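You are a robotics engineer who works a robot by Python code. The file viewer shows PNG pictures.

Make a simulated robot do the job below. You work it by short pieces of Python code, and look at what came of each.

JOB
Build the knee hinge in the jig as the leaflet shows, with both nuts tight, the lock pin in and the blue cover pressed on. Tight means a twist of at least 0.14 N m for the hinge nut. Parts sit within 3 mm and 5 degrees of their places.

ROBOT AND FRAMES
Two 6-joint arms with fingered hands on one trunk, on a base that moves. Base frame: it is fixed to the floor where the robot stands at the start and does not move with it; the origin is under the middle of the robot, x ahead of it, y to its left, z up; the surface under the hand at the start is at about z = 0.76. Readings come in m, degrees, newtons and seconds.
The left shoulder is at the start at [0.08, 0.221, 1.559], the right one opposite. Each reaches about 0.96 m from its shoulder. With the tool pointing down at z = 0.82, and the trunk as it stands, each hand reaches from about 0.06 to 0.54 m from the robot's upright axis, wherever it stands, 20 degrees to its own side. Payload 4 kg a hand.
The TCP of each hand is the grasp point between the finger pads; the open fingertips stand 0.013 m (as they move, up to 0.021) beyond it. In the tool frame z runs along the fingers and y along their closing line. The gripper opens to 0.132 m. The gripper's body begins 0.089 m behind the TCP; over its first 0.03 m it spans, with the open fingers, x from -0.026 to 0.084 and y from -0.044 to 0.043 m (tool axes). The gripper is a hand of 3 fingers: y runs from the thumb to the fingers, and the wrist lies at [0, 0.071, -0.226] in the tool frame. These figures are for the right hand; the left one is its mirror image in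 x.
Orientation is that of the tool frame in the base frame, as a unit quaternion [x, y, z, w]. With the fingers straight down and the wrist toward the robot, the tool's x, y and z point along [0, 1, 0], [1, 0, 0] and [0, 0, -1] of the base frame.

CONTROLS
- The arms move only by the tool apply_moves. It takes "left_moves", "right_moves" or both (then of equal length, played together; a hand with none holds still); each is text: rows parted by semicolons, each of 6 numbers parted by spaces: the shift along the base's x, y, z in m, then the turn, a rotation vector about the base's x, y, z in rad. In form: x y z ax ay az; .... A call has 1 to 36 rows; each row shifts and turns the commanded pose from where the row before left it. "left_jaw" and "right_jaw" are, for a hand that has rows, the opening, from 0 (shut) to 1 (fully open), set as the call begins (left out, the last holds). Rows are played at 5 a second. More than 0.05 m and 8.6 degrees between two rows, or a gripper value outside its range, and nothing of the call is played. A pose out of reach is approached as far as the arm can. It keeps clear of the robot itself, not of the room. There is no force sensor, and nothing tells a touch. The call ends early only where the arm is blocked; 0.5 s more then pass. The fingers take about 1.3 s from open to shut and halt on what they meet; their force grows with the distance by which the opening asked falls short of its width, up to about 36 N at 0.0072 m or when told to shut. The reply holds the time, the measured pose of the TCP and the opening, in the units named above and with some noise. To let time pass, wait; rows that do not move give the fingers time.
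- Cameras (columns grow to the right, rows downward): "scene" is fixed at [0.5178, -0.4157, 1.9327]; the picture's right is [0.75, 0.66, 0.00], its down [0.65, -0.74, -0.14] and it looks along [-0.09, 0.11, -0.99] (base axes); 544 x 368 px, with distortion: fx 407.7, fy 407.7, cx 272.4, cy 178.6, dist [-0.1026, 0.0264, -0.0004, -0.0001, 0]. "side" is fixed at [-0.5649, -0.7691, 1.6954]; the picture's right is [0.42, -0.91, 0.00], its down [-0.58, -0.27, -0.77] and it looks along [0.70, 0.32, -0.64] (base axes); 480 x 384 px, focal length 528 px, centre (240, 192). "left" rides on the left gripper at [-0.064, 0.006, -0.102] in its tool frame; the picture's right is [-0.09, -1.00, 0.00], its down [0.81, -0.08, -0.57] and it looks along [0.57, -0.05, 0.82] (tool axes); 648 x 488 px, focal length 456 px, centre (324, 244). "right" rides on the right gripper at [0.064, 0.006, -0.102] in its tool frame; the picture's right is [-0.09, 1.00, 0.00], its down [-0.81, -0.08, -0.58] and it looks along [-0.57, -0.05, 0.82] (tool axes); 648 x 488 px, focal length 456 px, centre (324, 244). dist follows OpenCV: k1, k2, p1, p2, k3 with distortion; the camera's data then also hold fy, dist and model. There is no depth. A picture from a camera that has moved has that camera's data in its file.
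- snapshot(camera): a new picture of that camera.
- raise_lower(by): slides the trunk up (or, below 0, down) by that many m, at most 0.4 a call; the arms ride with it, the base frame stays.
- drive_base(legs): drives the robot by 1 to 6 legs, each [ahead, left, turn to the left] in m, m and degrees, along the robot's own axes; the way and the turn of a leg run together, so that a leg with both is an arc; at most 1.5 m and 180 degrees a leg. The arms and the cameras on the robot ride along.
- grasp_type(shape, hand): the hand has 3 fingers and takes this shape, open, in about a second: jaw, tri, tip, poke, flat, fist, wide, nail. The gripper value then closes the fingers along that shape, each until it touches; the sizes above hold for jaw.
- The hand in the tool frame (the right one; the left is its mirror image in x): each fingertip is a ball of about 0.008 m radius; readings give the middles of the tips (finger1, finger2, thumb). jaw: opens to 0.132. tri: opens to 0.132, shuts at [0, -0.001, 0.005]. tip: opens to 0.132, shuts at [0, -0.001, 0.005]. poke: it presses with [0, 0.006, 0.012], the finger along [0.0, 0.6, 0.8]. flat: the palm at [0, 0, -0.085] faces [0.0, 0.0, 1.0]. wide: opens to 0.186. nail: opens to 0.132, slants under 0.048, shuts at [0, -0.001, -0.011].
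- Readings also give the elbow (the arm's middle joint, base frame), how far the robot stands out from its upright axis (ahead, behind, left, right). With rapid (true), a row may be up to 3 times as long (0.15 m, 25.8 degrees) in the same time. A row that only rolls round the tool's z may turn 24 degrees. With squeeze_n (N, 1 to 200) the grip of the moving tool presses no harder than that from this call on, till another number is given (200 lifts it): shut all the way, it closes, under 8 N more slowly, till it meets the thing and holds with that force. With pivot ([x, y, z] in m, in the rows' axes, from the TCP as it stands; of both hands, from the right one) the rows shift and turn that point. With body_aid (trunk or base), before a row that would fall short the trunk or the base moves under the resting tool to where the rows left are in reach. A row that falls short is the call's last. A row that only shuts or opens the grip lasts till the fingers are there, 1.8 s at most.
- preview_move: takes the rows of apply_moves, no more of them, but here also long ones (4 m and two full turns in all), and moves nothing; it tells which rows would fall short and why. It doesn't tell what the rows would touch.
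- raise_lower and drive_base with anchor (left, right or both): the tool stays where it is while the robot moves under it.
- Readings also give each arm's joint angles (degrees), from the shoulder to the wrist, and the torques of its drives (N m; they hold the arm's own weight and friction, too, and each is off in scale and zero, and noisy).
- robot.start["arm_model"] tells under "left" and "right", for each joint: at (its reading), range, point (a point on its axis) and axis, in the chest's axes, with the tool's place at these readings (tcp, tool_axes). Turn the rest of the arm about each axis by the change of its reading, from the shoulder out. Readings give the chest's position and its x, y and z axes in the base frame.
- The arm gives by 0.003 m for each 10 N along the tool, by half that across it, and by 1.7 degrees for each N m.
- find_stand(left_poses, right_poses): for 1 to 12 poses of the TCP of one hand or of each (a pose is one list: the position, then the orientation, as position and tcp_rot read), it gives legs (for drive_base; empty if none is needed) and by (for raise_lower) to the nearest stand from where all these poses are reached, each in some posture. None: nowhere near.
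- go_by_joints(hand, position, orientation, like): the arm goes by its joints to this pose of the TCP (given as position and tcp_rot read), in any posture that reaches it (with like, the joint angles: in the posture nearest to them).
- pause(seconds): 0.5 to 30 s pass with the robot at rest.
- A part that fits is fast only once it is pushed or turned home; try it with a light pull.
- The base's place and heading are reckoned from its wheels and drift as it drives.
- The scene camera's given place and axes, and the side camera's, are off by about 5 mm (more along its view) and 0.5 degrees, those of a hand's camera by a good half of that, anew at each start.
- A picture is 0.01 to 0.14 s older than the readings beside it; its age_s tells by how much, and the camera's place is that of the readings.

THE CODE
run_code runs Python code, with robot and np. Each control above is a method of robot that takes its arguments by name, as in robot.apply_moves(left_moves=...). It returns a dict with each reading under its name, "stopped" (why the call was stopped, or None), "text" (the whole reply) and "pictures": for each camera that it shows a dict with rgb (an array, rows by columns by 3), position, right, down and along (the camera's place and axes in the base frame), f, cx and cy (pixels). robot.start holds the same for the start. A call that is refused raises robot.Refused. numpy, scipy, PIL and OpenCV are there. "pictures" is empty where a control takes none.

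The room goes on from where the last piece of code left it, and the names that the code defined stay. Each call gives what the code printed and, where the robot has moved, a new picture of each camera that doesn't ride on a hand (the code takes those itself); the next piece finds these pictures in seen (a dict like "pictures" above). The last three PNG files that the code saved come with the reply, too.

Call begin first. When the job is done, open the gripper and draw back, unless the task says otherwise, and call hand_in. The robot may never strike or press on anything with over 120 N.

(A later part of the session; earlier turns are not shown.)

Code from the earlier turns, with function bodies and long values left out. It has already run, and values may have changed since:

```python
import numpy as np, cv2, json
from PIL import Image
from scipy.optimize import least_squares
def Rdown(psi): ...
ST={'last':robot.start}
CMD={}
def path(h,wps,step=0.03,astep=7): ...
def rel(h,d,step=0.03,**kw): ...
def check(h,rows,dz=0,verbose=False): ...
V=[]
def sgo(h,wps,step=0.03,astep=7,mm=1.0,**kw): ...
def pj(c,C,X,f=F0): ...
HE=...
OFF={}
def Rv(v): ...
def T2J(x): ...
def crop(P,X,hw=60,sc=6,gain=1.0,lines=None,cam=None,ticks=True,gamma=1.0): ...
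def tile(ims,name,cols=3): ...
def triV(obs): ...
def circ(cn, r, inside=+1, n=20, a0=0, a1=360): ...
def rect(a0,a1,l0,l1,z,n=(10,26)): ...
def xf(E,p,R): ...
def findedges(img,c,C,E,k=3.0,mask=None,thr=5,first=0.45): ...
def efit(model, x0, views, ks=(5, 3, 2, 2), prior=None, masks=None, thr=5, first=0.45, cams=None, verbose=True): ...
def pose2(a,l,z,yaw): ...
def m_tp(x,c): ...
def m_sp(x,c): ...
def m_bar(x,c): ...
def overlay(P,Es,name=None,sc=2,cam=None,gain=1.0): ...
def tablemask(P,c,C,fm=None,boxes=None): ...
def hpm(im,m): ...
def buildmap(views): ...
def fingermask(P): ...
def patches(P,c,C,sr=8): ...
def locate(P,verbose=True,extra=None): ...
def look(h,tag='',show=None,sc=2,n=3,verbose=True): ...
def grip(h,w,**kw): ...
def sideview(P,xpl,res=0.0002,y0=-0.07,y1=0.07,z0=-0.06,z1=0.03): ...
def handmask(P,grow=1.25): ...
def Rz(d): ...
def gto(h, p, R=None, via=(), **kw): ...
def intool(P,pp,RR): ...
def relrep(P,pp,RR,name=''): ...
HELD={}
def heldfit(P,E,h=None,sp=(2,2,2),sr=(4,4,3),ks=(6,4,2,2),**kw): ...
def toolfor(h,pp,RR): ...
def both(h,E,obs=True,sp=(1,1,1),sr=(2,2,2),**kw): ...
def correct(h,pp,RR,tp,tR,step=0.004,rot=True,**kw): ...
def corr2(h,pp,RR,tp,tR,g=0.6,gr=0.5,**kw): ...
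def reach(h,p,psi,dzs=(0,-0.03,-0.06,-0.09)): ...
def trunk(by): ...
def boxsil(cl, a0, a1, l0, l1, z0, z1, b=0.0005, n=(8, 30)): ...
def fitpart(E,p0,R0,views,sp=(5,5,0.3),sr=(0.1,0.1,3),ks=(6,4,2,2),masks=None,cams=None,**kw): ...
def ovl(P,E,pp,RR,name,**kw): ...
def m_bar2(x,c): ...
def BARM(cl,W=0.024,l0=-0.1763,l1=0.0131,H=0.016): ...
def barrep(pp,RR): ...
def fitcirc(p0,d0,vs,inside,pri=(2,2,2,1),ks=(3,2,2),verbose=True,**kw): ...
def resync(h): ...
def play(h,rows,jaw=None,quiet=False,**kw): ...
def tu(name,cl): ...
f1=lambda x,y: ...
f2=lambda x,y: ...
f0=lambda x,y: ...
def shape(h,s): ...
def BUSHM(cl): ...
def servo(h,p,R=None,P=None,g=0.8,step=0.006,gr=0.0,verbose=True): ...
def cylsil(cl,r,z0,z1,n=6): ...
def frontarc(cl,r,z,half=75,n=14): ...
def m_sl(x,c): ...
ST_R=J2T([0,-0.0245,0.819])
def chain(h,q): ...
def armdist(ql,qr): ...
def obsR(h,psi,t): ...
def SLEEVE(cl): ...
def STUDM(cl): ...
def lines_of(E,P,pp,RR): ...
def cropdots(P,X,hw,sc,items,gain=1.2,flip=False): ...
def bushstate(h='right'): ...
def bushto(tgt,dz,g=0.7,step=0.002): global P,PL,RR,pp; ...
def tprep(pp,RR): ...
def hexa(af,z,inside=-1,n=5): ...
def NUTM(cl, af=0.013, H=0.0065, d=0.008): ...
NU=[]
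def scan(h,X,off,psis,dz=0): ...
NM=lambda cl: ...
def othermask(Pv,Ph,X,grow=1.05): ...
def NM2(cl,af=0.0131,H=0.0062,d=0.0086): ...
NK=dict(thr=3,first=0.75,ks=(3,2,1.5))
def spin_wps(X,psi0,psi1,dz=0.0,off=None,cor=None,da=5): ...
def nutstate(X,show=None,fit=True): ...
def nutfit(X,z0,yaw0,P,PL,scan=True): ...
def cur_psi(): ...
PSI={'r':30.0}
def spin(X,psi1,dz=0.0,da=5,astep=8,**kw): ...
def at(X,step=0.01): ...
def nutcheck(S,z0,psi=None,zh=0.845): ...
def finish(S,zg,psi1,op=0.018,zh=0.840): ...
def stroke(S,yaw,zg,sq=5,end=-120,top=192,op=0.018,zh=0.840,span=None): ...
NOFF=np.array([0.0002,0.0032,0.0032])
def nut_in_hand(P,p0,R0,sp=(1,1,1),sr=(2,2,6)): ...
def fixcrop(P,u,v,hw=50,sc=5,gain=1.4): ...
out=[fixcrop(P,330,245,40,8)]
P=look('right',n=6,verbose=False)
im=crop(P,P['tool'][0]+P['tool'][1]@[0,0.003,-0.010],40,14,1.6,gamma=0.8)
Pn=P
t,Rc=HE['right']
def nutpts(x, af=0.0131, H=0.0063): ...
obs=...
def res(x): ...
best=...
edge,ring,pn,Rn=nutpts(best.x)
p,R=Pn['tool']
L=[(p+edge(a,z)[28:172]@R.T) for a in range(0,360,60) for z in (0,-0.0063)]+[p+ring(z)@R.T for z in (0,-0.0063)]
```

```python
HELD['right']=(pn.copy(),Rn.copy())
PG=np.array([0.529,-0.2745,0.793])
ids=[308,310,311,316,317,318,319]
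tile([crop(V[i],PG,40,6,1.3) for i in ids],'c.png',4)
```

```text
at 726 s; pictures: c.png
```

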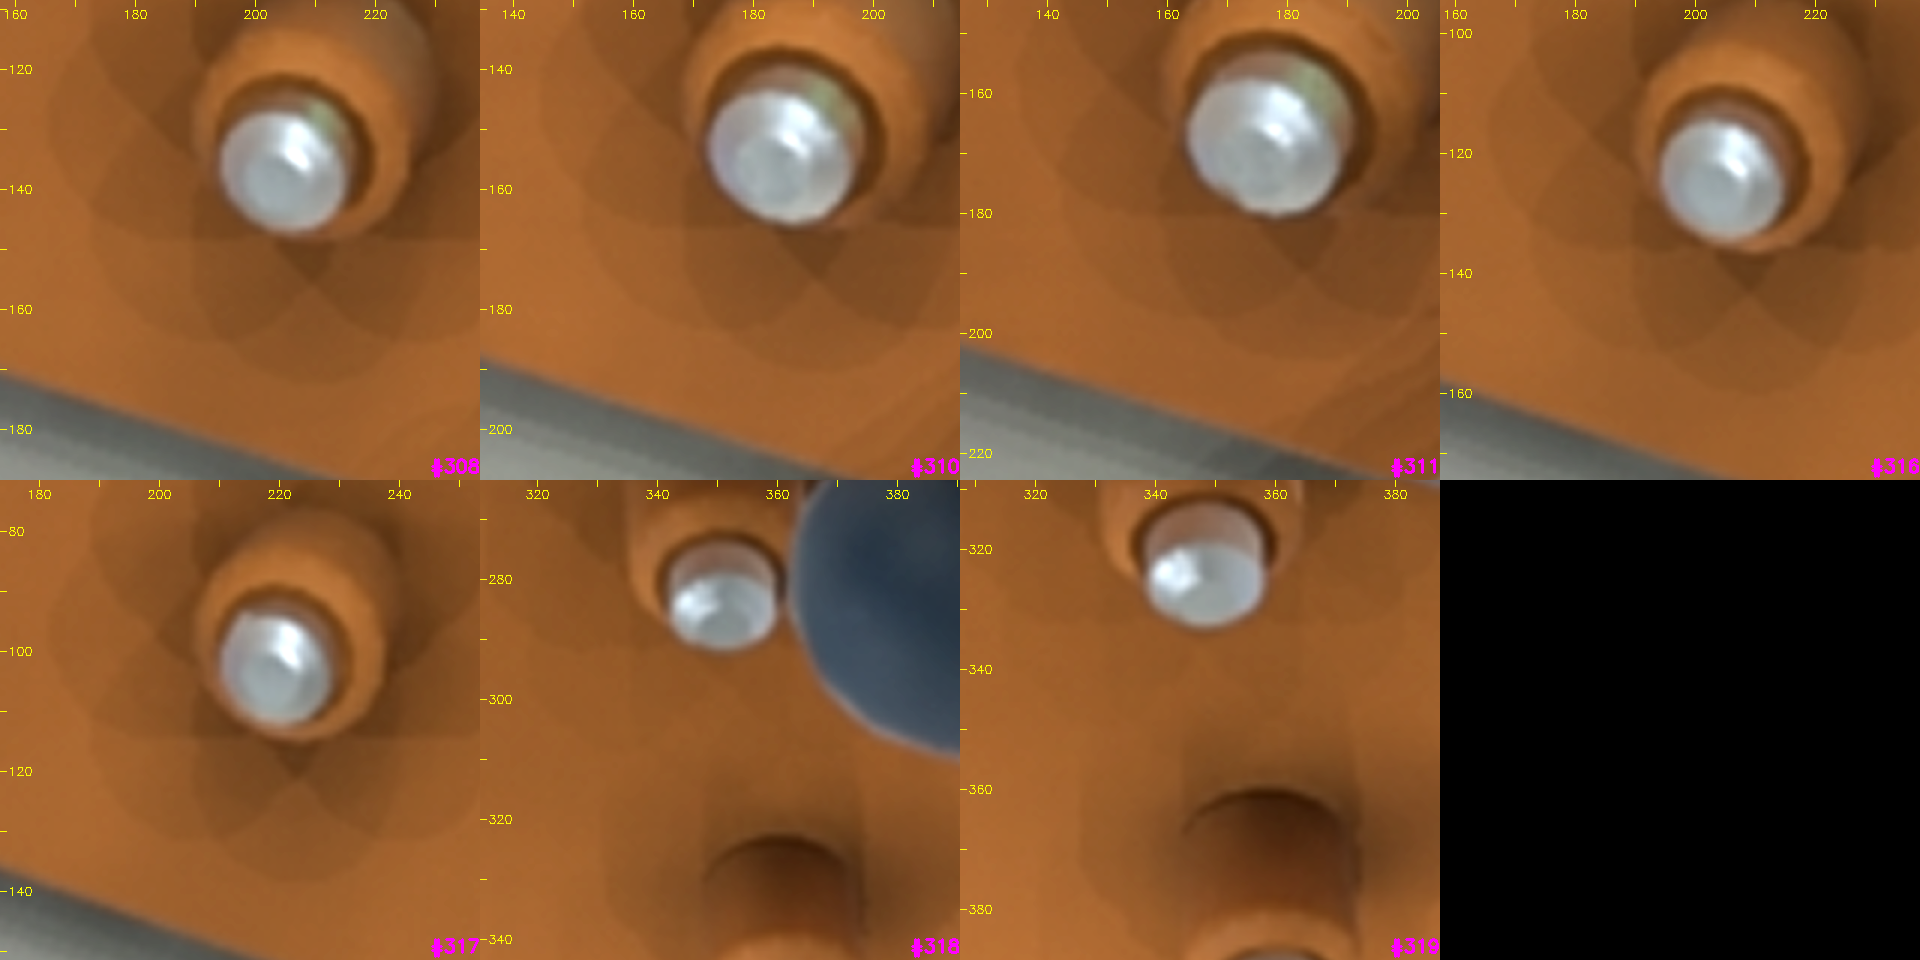

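```python
ob={308:(203.6,138.4),310:(183.2,157.4),311:(175.3,170.5),316:(203,125.5),317:(219,104.8),318:(350.6,287.2),319:(348.6,328.5)}
PG,e=triV([(V[i],np.array(uv)) for i,uv in ob.items()]);print(PG,e)
PG2=np.array([0.5293,-0.3146,PG[2]])
def ringpts(c,r): 
    a=np.linspace(0,2*np.pi,40);return np.array(c)+np.stack([r*np.cos(a),r*np.sin(a),0*a],1)
tile([crop(V[i],G,40,6,1.3,lines=[ringpts(G,0.0015),ringpts(np.r_[G[:2],0.780],r)]) for G,r in ((PG,0.0053),(PG2,0.006)) for i in (308,316,318,319)],'c.png',4)
```

```text
[ 0.5295 -0.2745  0.7841] [0.4 1.  0.7 0.8 0.5 0.6 0.2]
at 726 s; pictures: c.png
```

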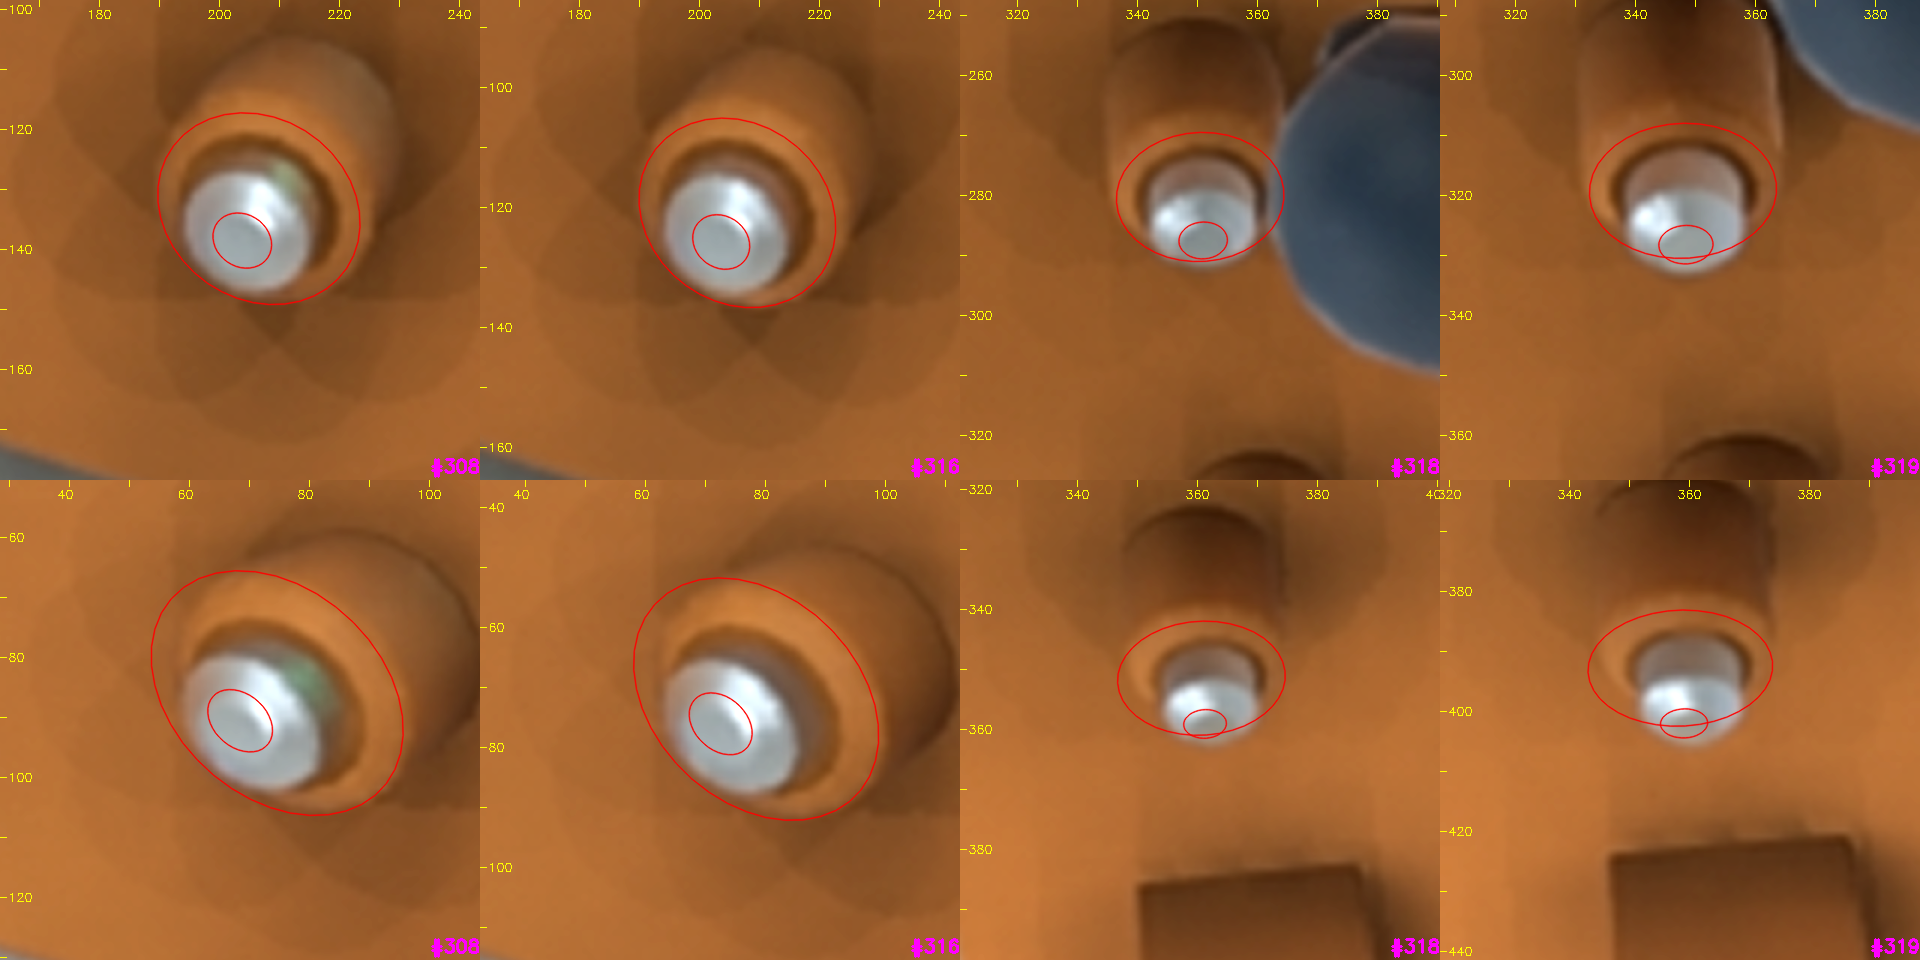

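```python
a,b=HELD['right'];p,R=Pn['tool']
ax=R@b[:,2];w=np.cross(ax,[0,0,1.]);w=w/np.linalg.norm(w)*np.radians(25)
Rt=Rv(w)@CMD['right'][1]
top0=p+R@a
def toolat(top,R): return np.array(top)-R@a
T1=top0+[0,0,0.008];T2=np.r_[PG[:2],0.7841+0.0063+0.006]
OFF['right']=np.array([0.0,0.001,0.0015])
wps=[(toolat(T1,CMD['right'][1])-OFF['right'],CMD['right'][1]),(toolat(T1,Rt)-OFF['right'],Rt),(toolat(T2,Rt)-OFF['right'],Rt)]
rows=path('right',wps+[(toolat(T2-[0,0,0.011],Rt)-OFF['right'],Rt)],0.02,7)
check('right',rows)
```

```text
right worst margin (np.float64(13.2), 'row', 0, 'of', 9, 'j', 5, array([  14.,    5.,    0.,   57.,   -7., -102.,  -10.])) end [ 26.  -7.   0.  70.  -7. -77. -21.]
at 726 s; pictures: none, as the robot has not moved
```

```python
out=[]
for wp,st in zip(wps,(0.002,0.004,0.004)):
    sgo('right',[wp],step=st,astep=2.5,quiet=True);P=look('right');out.append(fixcrop(P,330,245,50,6));print(P['tips'][:,1])
tile(out,'c.png',3)
p,R=P['tool'];print('nut top',p+R@a,'axis',R@b[:,2])
L=[(p+edge(an,z)[28:172]@R.T) for an in range(0,360,60) for z in (0,)]+[p+ring(z)@R.T for z in (0,-0.0063)]+[(ringpts(PG,0.0015),(0,255,0)),(ringpts(np.r_[PG[:2],0.780],0.0055),(0,255,0))]
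Image.fromarray(crop(P,p+R@a,100,5,1.4,lines=L)).save('d.png')
```

```text
#336 right n=32 e=0.12 d=[-0.74  0.18 -0.38 -0.02  0.    0.01] tool=[ 524.89 -229.79  789.66] true-cmd=[-0.95  1.29  1.5 ] [-0.2   0.28 -0.16]
[ 0.0072  0.0075 -0.0073]
#337 right n=102 e=0.10 d=[-0.97  0.39  0.23  0.02  0.01 -0.05] tool=[ 527.71 -229.81  789.52] true-cmd=[-1.39  1.53  2.24] [-0.15  0.06 -0.23]
[ 0.0072  0.0075 -0.0073]
#338 right n=98 e=0.08 d=[-0.85  0.06 -0.47 -0.01 -0.02 -0.02] tool=[ 527.17 -274.02  788.64] true-cmd=[-2.01  1.54  1.55] [-0.08  0.09 -0.22]
[ 0.0072  0.0075 -0.0073]
nut top [ 0.5275 -0.274   0.7965] axis [ 0.0354 -0.0033  0.9994]
at 733 s; pictures: scene, side, c.png, d.png
```

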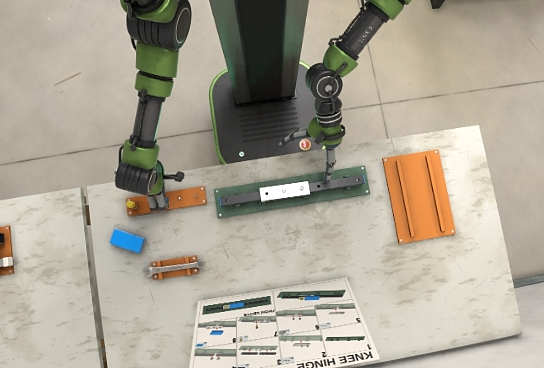

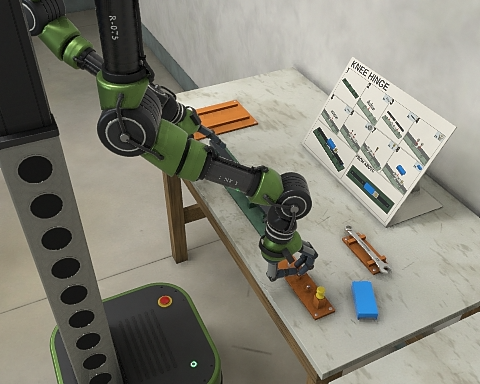

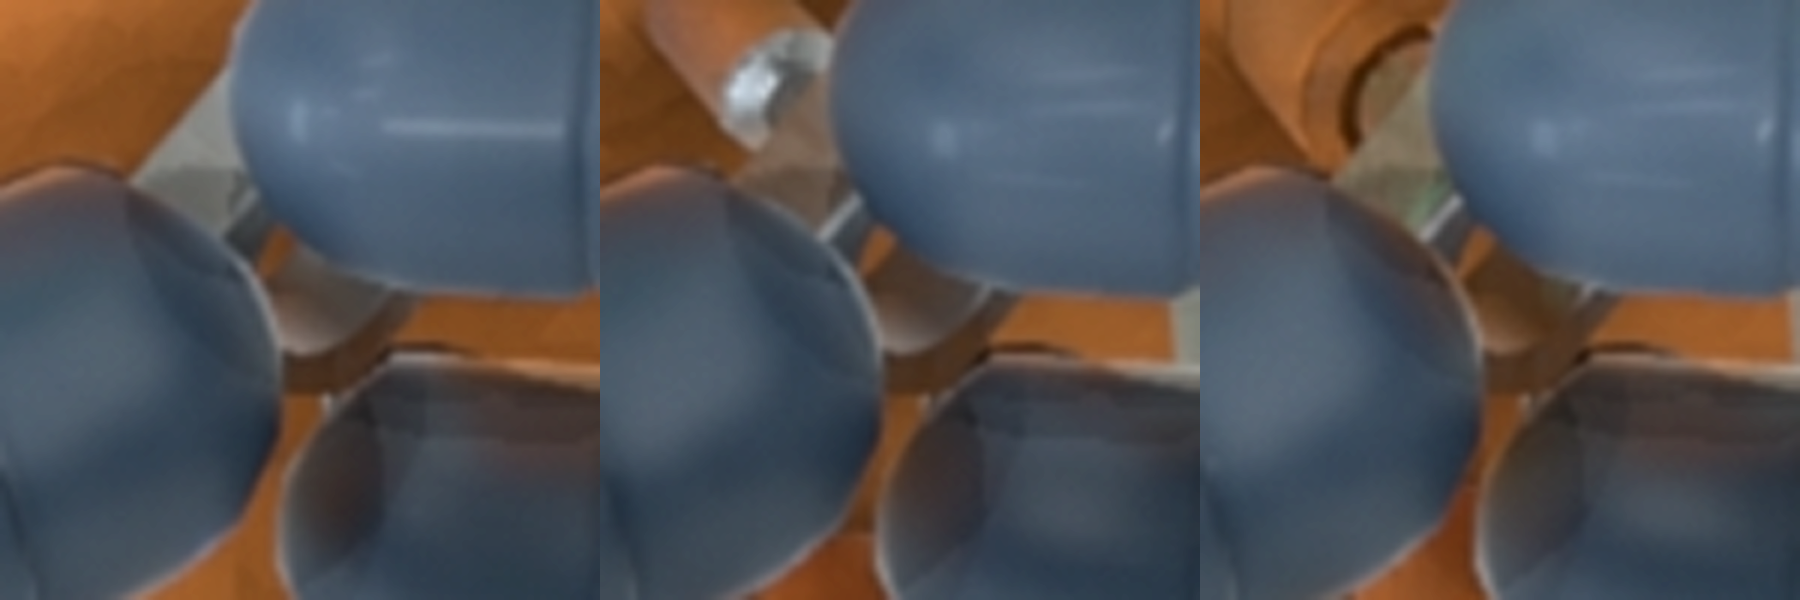

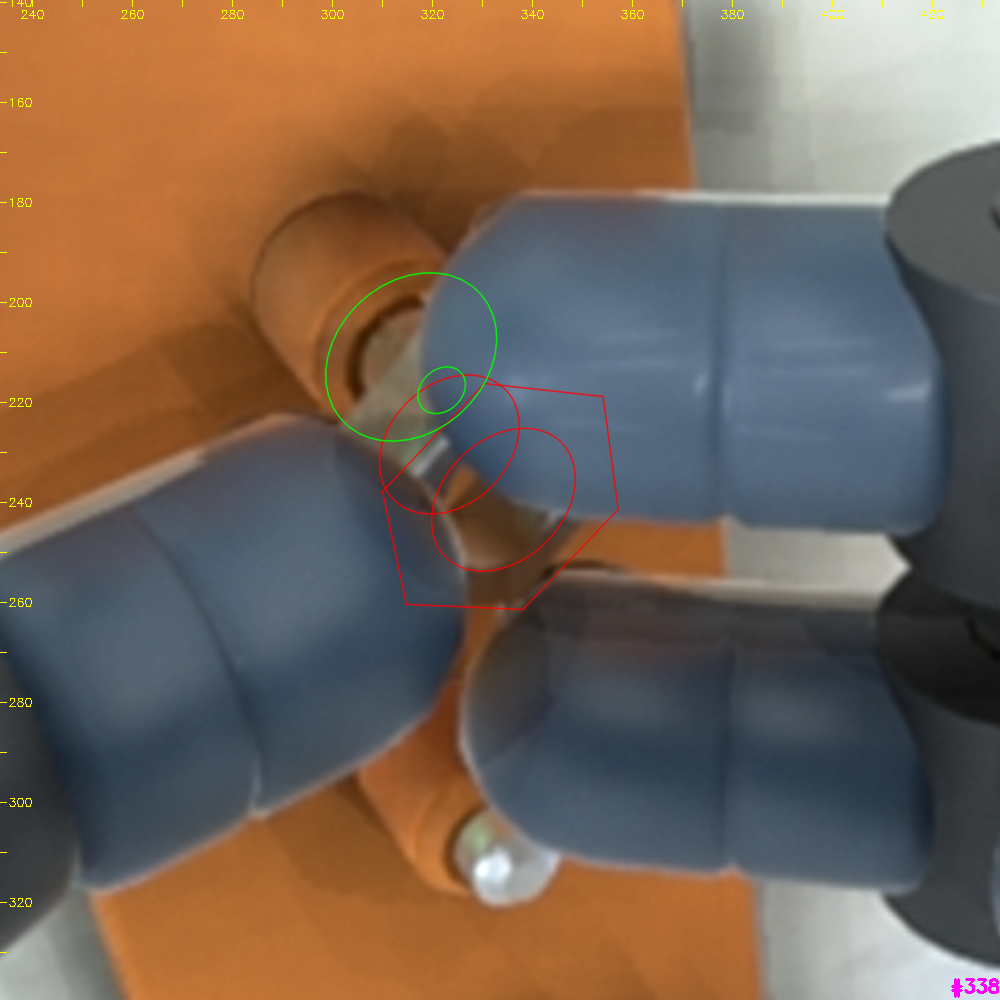

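```python
def sh(L): return [(u-0.42,v-0.42) for u,v in L]
obs=[(('e',120,-0.0063),sh([(302.8,224.7),(317.5,207.5)])),(('e',120,0),sh([(317.2,234.7),(323,227.8)])),
     (('e',240,0),sh([(327.5,260.3),(333.3,260.3)])),(('e',300,0),sh([(344.2,252.5),(350,244.2)])),
     (('r',0),sh([(323.7,239.2),(326.7,233.7),(330,254.2),(337.5,252),(345,243.3)])),(('r',-0.0063),sh([(324.7,240.3),(329.2,236.7)]))]
s=least_squares(res,best.x);print(s.x.round(2),round(s.cost,1),np.sqrt(np.diag(np.linalg.inv(s.jac.T@s.jac))).round(2))
edge,ring,pn,Rn=nutpts(s.x);HELD['right']=(pn.copy(),Rn.copy());a,b=HELD['right']
p,R=P['tool'];print('nut axis in T',R@Rn[:,2],'top',p+R@pn,'bottom',p+R@(pn-Rn[:,2]*0.0063))
L=[(p+edge(an,z)[28:172]@R.T) for an in range(0,360,60) for z in (0,-0.0063)]+[p+ring(z)@R.T for z in (0,-0.0063)]
Image.fromarray(crop(P,p+R@a,40,12,1.6,lines=L,gamma=0.8)).save('c.png')
```

```text
[-0.49  3.81 -5.83 37.41  2.86 -1.68] 11.0 [0.43 0.09 0.61 1.47 1.42 1.76]
nut axis in T [ 0.2132 -0.0364  0.9763] top [ 0.5281 -0.2745  0.7955] bottom [ 0.5268 -0.2743  0.7894]
at 733 s; pictures: c.png
```

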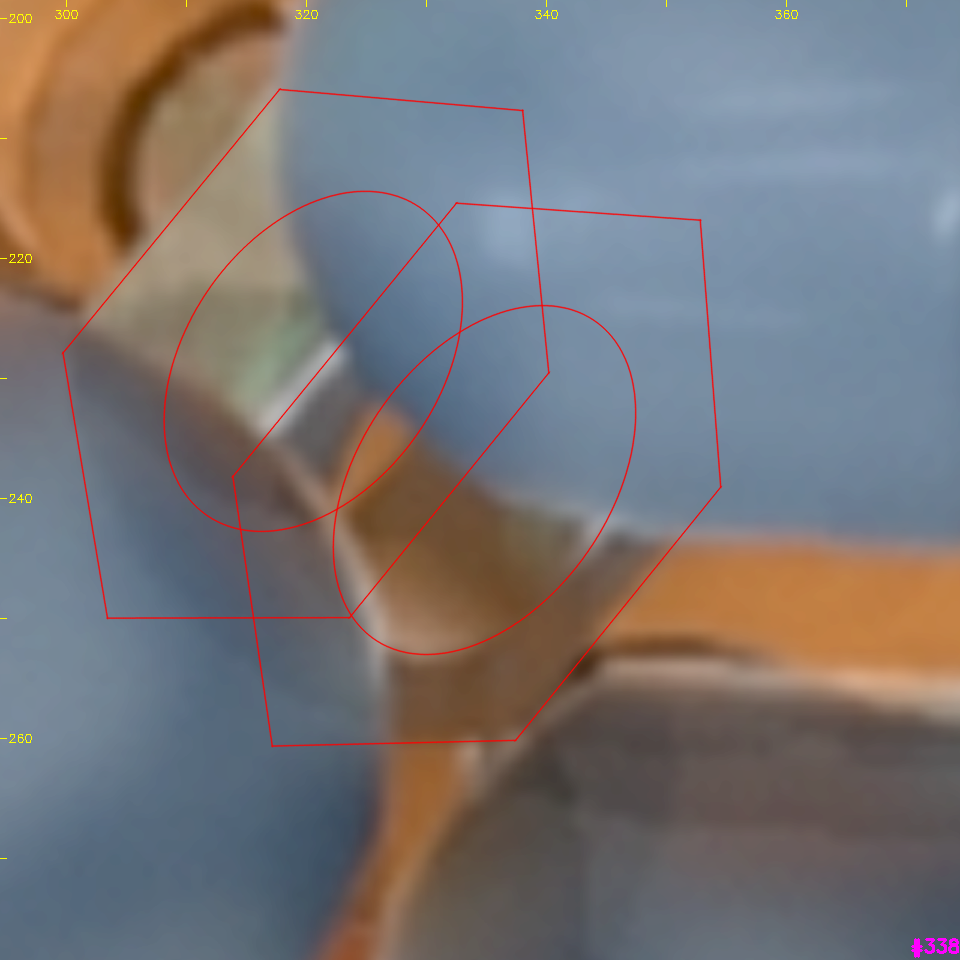

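```python
ac=a-b[:,2]*0.005   # a point low in the bore
ax=R@b[:,2];w=np.cross(ax,[0,0,1.]);w=w/np.linalg.norm(w)*np.radians(7)
Rt=Rv(w)@P['tool'][1];out=[]
def tgt(z): return np.r_[PG[:2],z]-Rt@ac
P=servo('right',tgt(0.7885),Rt,P,gr=1.0,step=0.002,g=1);out.append(fixcrop(P,330,235,50,5))
P=servo('right',tgt(0.7860),Rt,P,step=0.002);out.append(fixcrop(P,330,235,50,5))
P=servo('right',tgt(0.7838),Rt,P,step=0.001);out.append(fixcrop(P,330,235,50,5))
P=servo('right',tgt(0.7818),Rt,P,step=0.001);out.append(fixcrop(P,330,235,50,5));print(P['tips'][:,1])
tile(out,'c.png',4)
```

```text
servo err [ 0.69 -0.6   0.45] [ 0.05 -0.15  0.02] n 67 true-cmd [-1.32  0.94  2.  ]
  servo err [-0.51 -0.22 -0.35] [ 0.11 -0.08  0.01] n 56 true-cmd [-1.96  0.84  1.65]
  servo err [-0.04  0.51  0.53] [ 0.03 -0.2   0.07] n 53 true-cmd [-1.9   1.39  2.18]
  servo err [ 0.19 -0.2  -0.2 ] [ 0.05 -0.15  0.  ] n 45 true-cmd [-1.71  1.09  1.98]
[ 0.0072  0.0075 -0.0073]
at 736 s; pictures: scene, side, c.png
```

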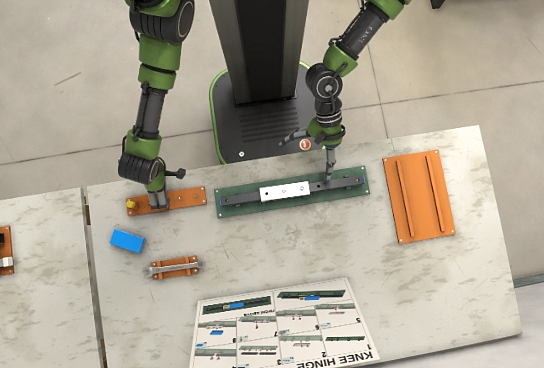

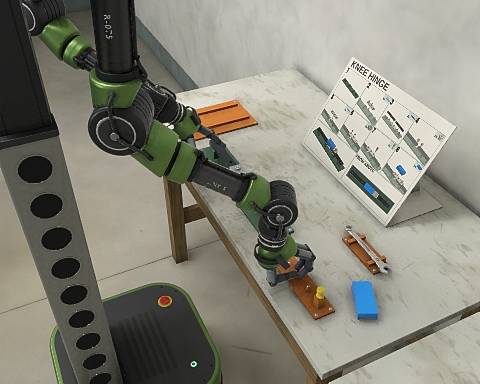

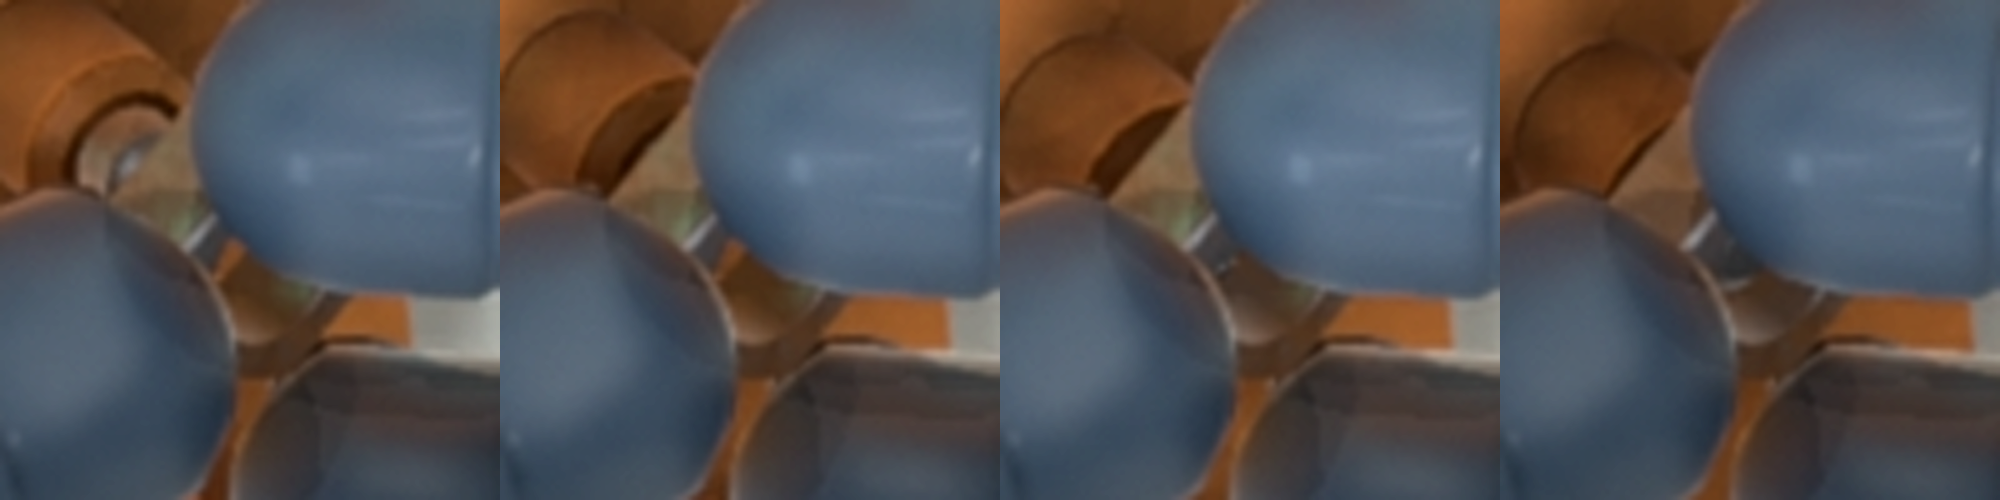

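```python
rel('right',[0,0,-0.0004],quiet=True)
grip('right',0.012,n=4);P=look('right');out=[fixcrop(P,330,235,50,5)]
rel('right',[0,0,0.025],0.005,quiet=True);P=look('right');out+=[fixcrop(P,310,200,50,5)]
tile(out,'c.png',2)
```

```text
r t=738.0 p=[ 0.5304 -0.2743  0.7804] yaw=-2.1 z=[ 0.528 -0.051 -0.848] err_mm=[-1.3  1.3  3.2] err_deg=[-0.1  0.1 -0.2] w=0.0114 q=[ 28 -12   0  75  -5 -69 -23] ch=1.573 stop=None
  tips [[0.013, 0.0139, -0.01], [-0.0124, 0.0141, -0.011], [-0.0006, -0.0147, -0.0121]]
#343 right n=45 e=0.10 d=[-0.78 -0.06  0.47  0.02  0.   -0.07] tool=[ 530.24 -274.48  779.62] true-cmd=[-1.53  1.11  2.4 ] [-0.02 -0.05 -0.23]
#344 right n=92 e=0.08 d=[-0.5  -0.04 -0.06  0.01 -0.04 -0.08] tool=[ 529.96 -274.27  803.64] true-cmd=[-1.8   1.33  1.42] [-0.02 -0.   -0.22]
at 739 s; pictures: scene, side, c.png
```

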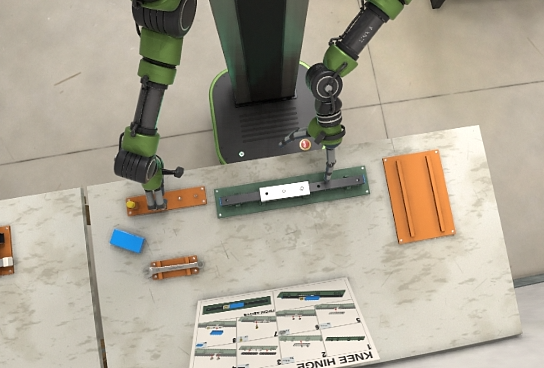

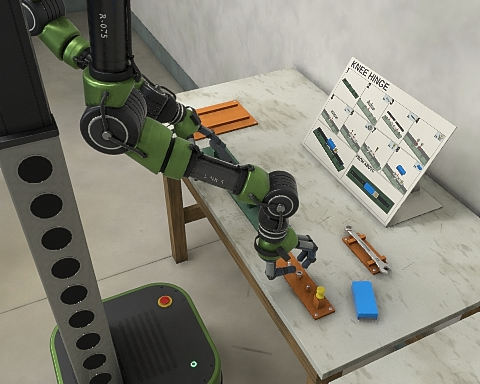

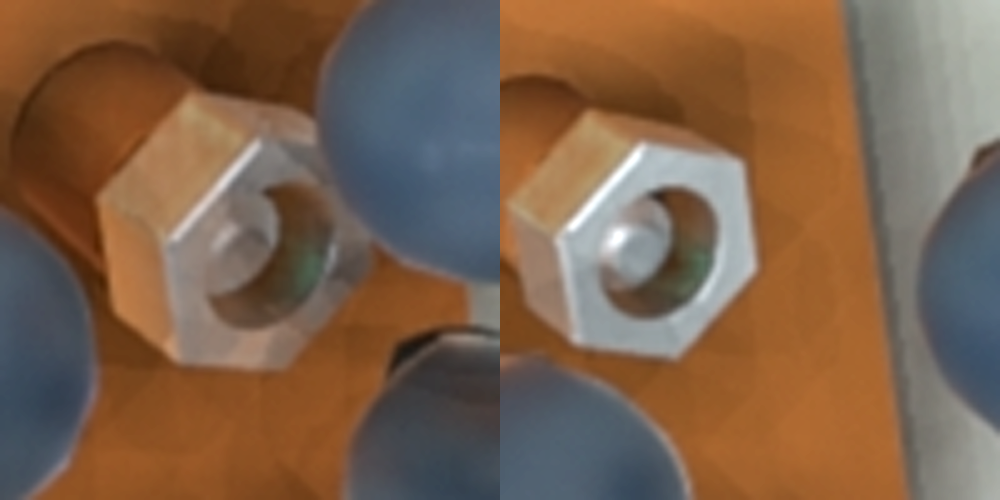

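```python
N1=np.r_[PG[:2],0.7862]
p2,R2=fitpart(NM2,N1,Rz(-3),[V[343],V[344]],sp=(1.5,1.5,.5),sr=(1,1,10),masks=[handmask(V[343],1.05),handmask(V[344],1.05)],**NK)
print(p2,np.degrees(np.arctan2(R2[1,0],R2[0,0])))
rel('right',[0,0,0.025],quiet=True)
OFF['right']=np.array([0.0,0.001,0.0018])
gto('right',[0.53,-0.265,0.85],Rdown(117),via=[([0.535,-0.265,0.845],Rdown(80))]);PSI['r']=117
shape('right','jaw');grip('right',0.017,n=6,squeeze_n=5)
gto('right',N1+[0,0,0.025]-Rdown(117)@NOFF,Rdown(117),quiet=True)
P=look('right')
p2,R2=fitpart(NM2,p2,R2,[P,V[344]],sp=(1,1,.5),sr=(1,1,5),masks=[handmask(P,1.05),handmask(V[344],1.05)],**NK)
yaw=np.degrees(np.arctan2(R2[1,0],R2[0,0]));print(p2,yaw)
tile([cropdots(P,p2,50,6,[(NM2,p2,R2,(255,0,0))])],'c.png',1)
```

```text
n 88 med px 0.23 inl 0.93 x [ 0.68  0.53  0.15 -1.71  1.83  0.61] sd [0.07 0.11 0.14 0.36 0.42 0.6 ]
[ 0.5302 -0.274   0.7863] -2.414780938110119
r t=744.6 p=[ 0.5296 -0.2648  0.8501] yaw=116.8 z=[ 0.003 -0.001 -1.   ] err_mm=[-0.4  1.2  1.9] err_deg=[-0.  -0.2 -0.2] w=0.0114 q=[  12  -16    0   91  -38  -54 -111] ch=1.573 stop=None
jaw 0.1308 [[0.0115, 0.072, 0.0053], [-0.0121, 0.072, 0.006], [0.0, -0.0743, 0.0056]] None
r t=748.9 p=[ 0.5293 -0.2649  0.85  ] yaw=116.7 z=[ 0.003 -0.001 -1.   ] err_mm=[-0.7  1.1  1.8] err_deg=[-0.  -0.2 -0.3] w=0.0166 q=[  12  -16    0   91  -38  -54 -111] ch=1.573 stop=None
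  tips [[0.0118, 0.0175, 0.0049], [-0.0126, 0.0168, 0.0045], [0.0005, -0.0167, 0.0038]]
#345 right n=220 e=0.07 d=[-0.07 -0.13 -0.45  0.05  0.   -0.06] tool=[ 530.55 -277.14  814.01] true-cmd=[-0.61  1.16  1.41] [-0.03  0.   -0.27]
n 91 med px 0.15 inl 0.92 x [ 0.12 -0.13 -0.12 -0.14  0.25 -0.26] sd [0.03 0.02 0.05 0.44 0.42 0.55]
[ 0.5303 -0.2741  0.7862] -2.6750673398797513
at 750 s; pictures: scene, side, c.png
```

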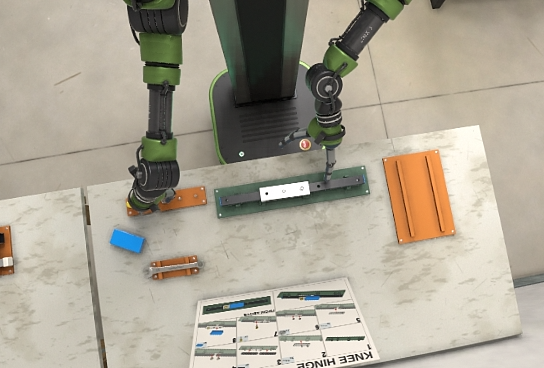

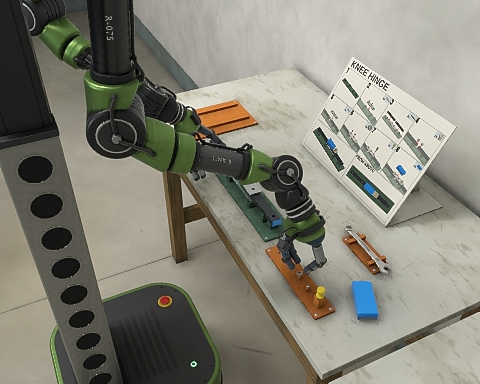

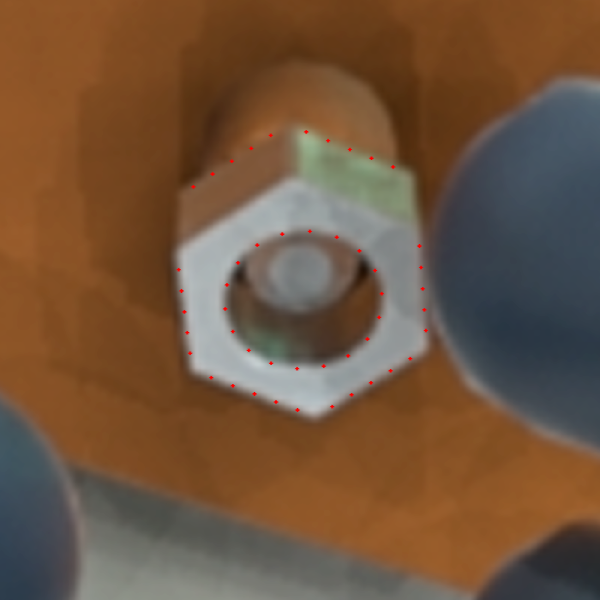

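```python
NOFF=np.array([-0.0002,0.0039,0.0032])
N1=p2.copy();R=Rdown(120+yaw);PSI['r']=120+yaw
tg=N1-R@NOFF
P=servo('right',tg+[0,0,0.008],R,P,gr=1.0,step=0.008)
P=servo('right',tg+[0,0,0.002],R,P,step=0.004)
P=servo('right',tg,R,P,step=0.002)
grip('right',0,n=7,squeeze_n=5);P=look('right')
p2,R2,a,b=nut_in_hand(P,N1,Rz(yaw),sp=(1,1,.2),sr=(1,1,5))
out=[cropdots(P,p2,50,6,[(NM2,p2,R2,(255,0,0))])]
rel('right',[0,0,0.012],0.003,quiet=True);P=look('right')
p2,R2,a,b=nut_in_hand(P,P['tool'][0]+P['tool'][1]@a,P['tool'][1]@b,sp=(.5,.5,.4),sr=(2,2,3))
out+=[cropdots(P,p2,50,6,[(NM2,p2,R2,(255,0,0))])];print(P['tips'])
HELD['right']=(a,b)
tile(out,'c.png',2)
```

```text
servo err [-0.47 -0.15  0.12] [-0.05  0.01 -0.11] n 201 true-cmd [-0.8   0.9   1.54]
  servo err [-0.02 -0.11 -0.19] [-0.04 -0.02 -0.11] n 180 true-cmd [-0.73  0.82  1.34]
  servo err [ 0.26 -0.1   0.19] [-0.04 -0.02 -0.11] n 166 true-cmd [-0.46  0.74  1.54]
r t=754.6 p=[ 0.5323 -0.2778  0.789 ] yaw=117.3 z=[ 0.001 -0.002 -1.   ] err_mm=[-0.4  0.8  0.9] err_deg=[-0.1 -0.1 -0.3] w=0.0014 q=[  14  -11    0   76  -44  -44 -105] ch=1.573 stop=None
  tips [[0.0123, 0.0086, 0.0052], [-0.0121, 0.0069, 0.0044], [-0.0004, -0.0089, 0.0039]]
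#349 right n=146 e=0.07 d=[-0.39  0.07  0.04  0.01 -0.02  0.  ] tool=[ 531.91 -277.75  789.74] true-cmd=[-0.76  0.79  1.65] [-0.08 -0.02 -0.38]
n 11 med px 0.36 inl 0.55 x [-0.26  0.59  0.01 -0.11  0.27 -0.01] sd [0.13 0.1  0.2  0.93 0.87 2.48]
nut [ 530.07 -273.56  786.24] in tool [-0.29  4.58  3.5 ] axis [0.005 0.002 1.   ] yaw -2.7
#350 right n=171 e=0.08 d=[-0.42 -0.36 -0.54 -0.02  0.04 -0.05] tool=[ 531.53 -277.52  801.16] true-cmd=[-1.14  1.02  1.07] [-0.07 -0.04 -0.36]
n 13 med px 0.25 inl 0.62 x [-0.47  0.63  0.06 -1.65  0.63 -3.84] sd [0.18 0.1  0.34 1.6  1.52 1.73]
nut [ 529.22 -272.7   797.71] in tool [-0.16  5.35  3.44] axis [0.016 0.03  0.999] yaw -6.5
[[ 0.0123  0.0086  0.0052]
 [-0.0121  0.0069  0.0044]
 [-0.0004 -0.0089  0.0039]]
at 756 s; pictures: scene, side, c.png
```

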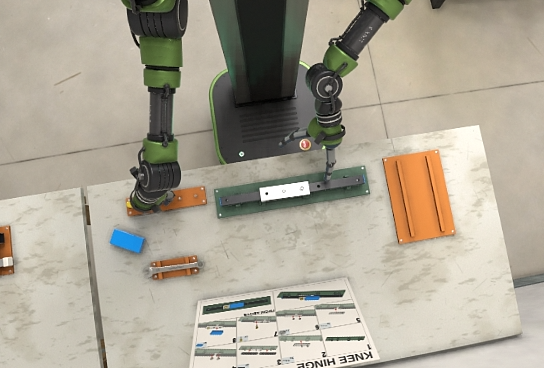

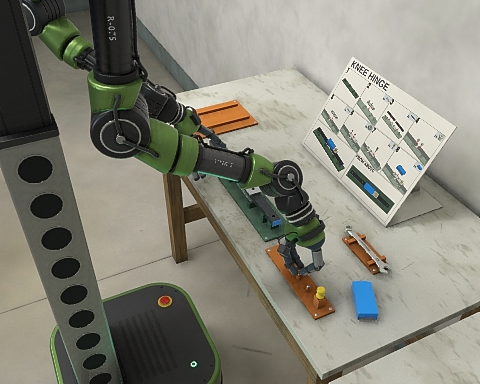

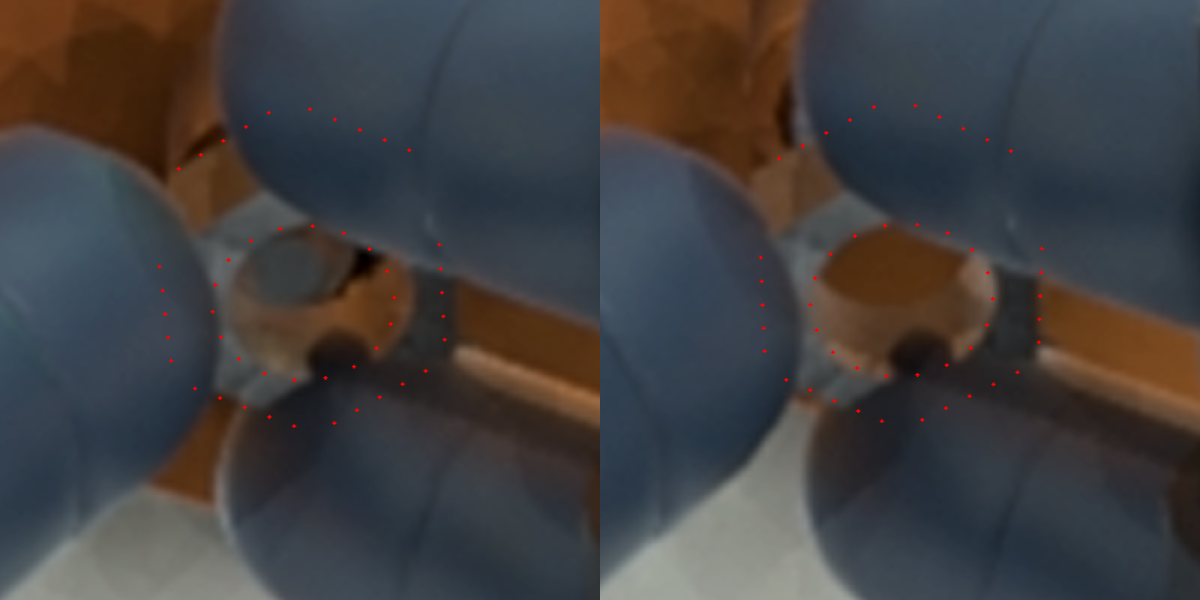

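```python
OFF['right']=np.array([0.0012,0.003,0.0023])
NOFF=HELD['right'][0].copy()
rel('right',[0,0,0.04],0.01,quiet=True)
XR=np.r_[ST_R[:2],0.838]
gto('right',XR-Rdown(120)@NOFF,Rdown(120),step=0.015,quiet=True);PSI['r']=120
spin(XR,45)
P=look('right');PL=look('left')
def studl(S,col=(0,255,0)): return [(ringpts(S,0.003),col),(ringpts(S-[0,0,0.001],0.0039),col),(ringpts(np.r_[S[:2],0.8111],0.0042),col)]
def nutl(P,h='right'):
    p,R=P['tool'];a,b=HELD['right'];pp,RR=p+R@a,R@b;r=0.0131/np.sqrt(3);an=np.radians(np.arange(-30,331,60))
    return [pp+np.stack([r*np.cos(an),r*np.sin(an),0*an+z],1)@RR.T for z in (0,-0.0063)]
tile([crop(P,ST_R+[0,0,0.008],75,5,1.3,lines=studl(ST_R)+nutl(P)),np.ascontiguousarray(crop(PL,ST_R+[0,0,0.008],37,10,1.4,lines=studl(ST_R)+nutl(P),ticks=False)[::-1,::-1]).repeat(1,0)[:740,:740].copy() if False else cv2.resize(np.ascontiguousarray(crop(PL,ST_R+[0,0,0.008],37,10,1.4,lines=studl(ST_R)+nutl(P),ticks=False)[::-1,::-1]),(750,750))],'c.png',2)
```

```text
#351 right n=407 e=0.05 d=[-0.64 -0.51 -0.44 -0.01  0.03 -0.04] tool=[551.67  58.41 841.1 ] true-cmd=[-0.68  1.35  1.96] [-0.29 -0.03 -0.3 ]
#352 left n=57 e=0.08 d=[-0.18 -0.95  0.33 -0.05  0.01  0.05] tool=[486.24 132.99 854.16] true-cmd=[ 1.59 -1.82  2.43] [ 0.06  0.25 -0.06]
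at 767 s; pictures: scene, side, c.png
```

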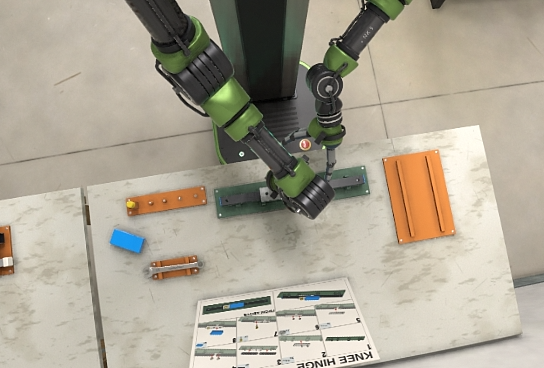

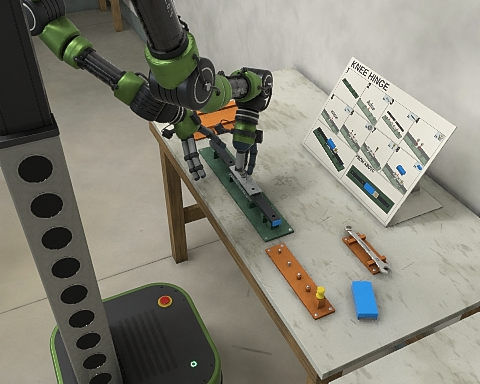

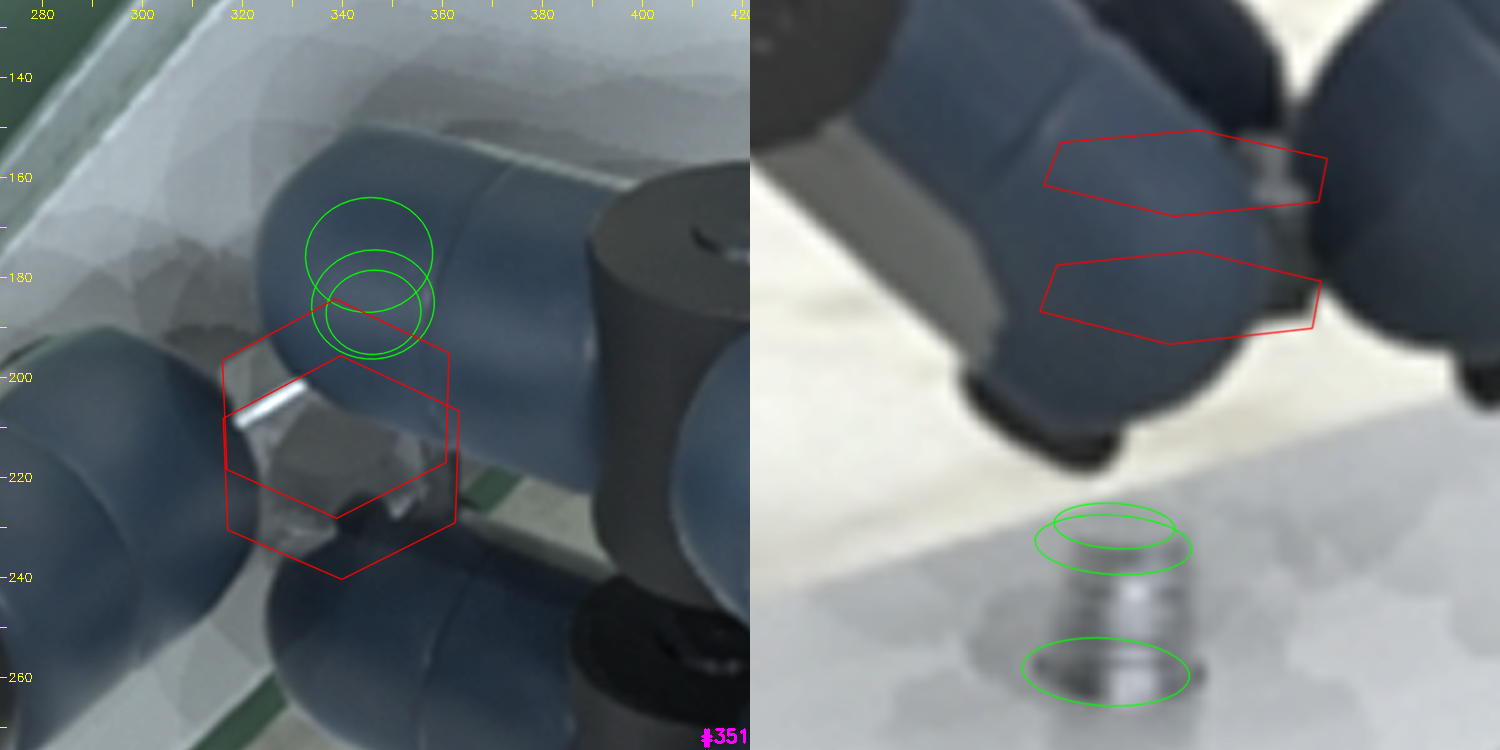

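```python
vs=[]
for psi in (45,180):
    spin(XR,psi);R=Rdown(psi)
    gto('right',XR-R@(NOFF+[0.028,0,0]),R,quiet=True);vs.append(look('right'))
    at(XR)
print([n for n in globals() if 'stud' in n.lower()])
tile([crop(P_,ST_R,30,10,1.2,lines=studl(ST_R)) for P_ in vs]+[crop(V[309],ST_R,20,15,1.3,lines=studl(ST_R))],'c.png',3)
```

```text
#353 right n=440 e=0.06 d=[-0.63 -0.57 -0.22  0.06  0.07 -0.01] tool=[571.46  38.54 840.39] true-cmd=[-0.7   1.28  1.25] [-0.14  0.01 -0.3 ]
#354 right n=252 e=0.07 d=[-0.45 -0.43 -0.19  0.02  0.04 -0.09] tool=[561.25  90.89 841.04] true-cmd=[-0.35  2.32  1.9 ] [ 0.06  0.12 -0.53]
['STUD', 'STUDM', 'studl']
at 778 s; pictures: scene, side, c.png
```

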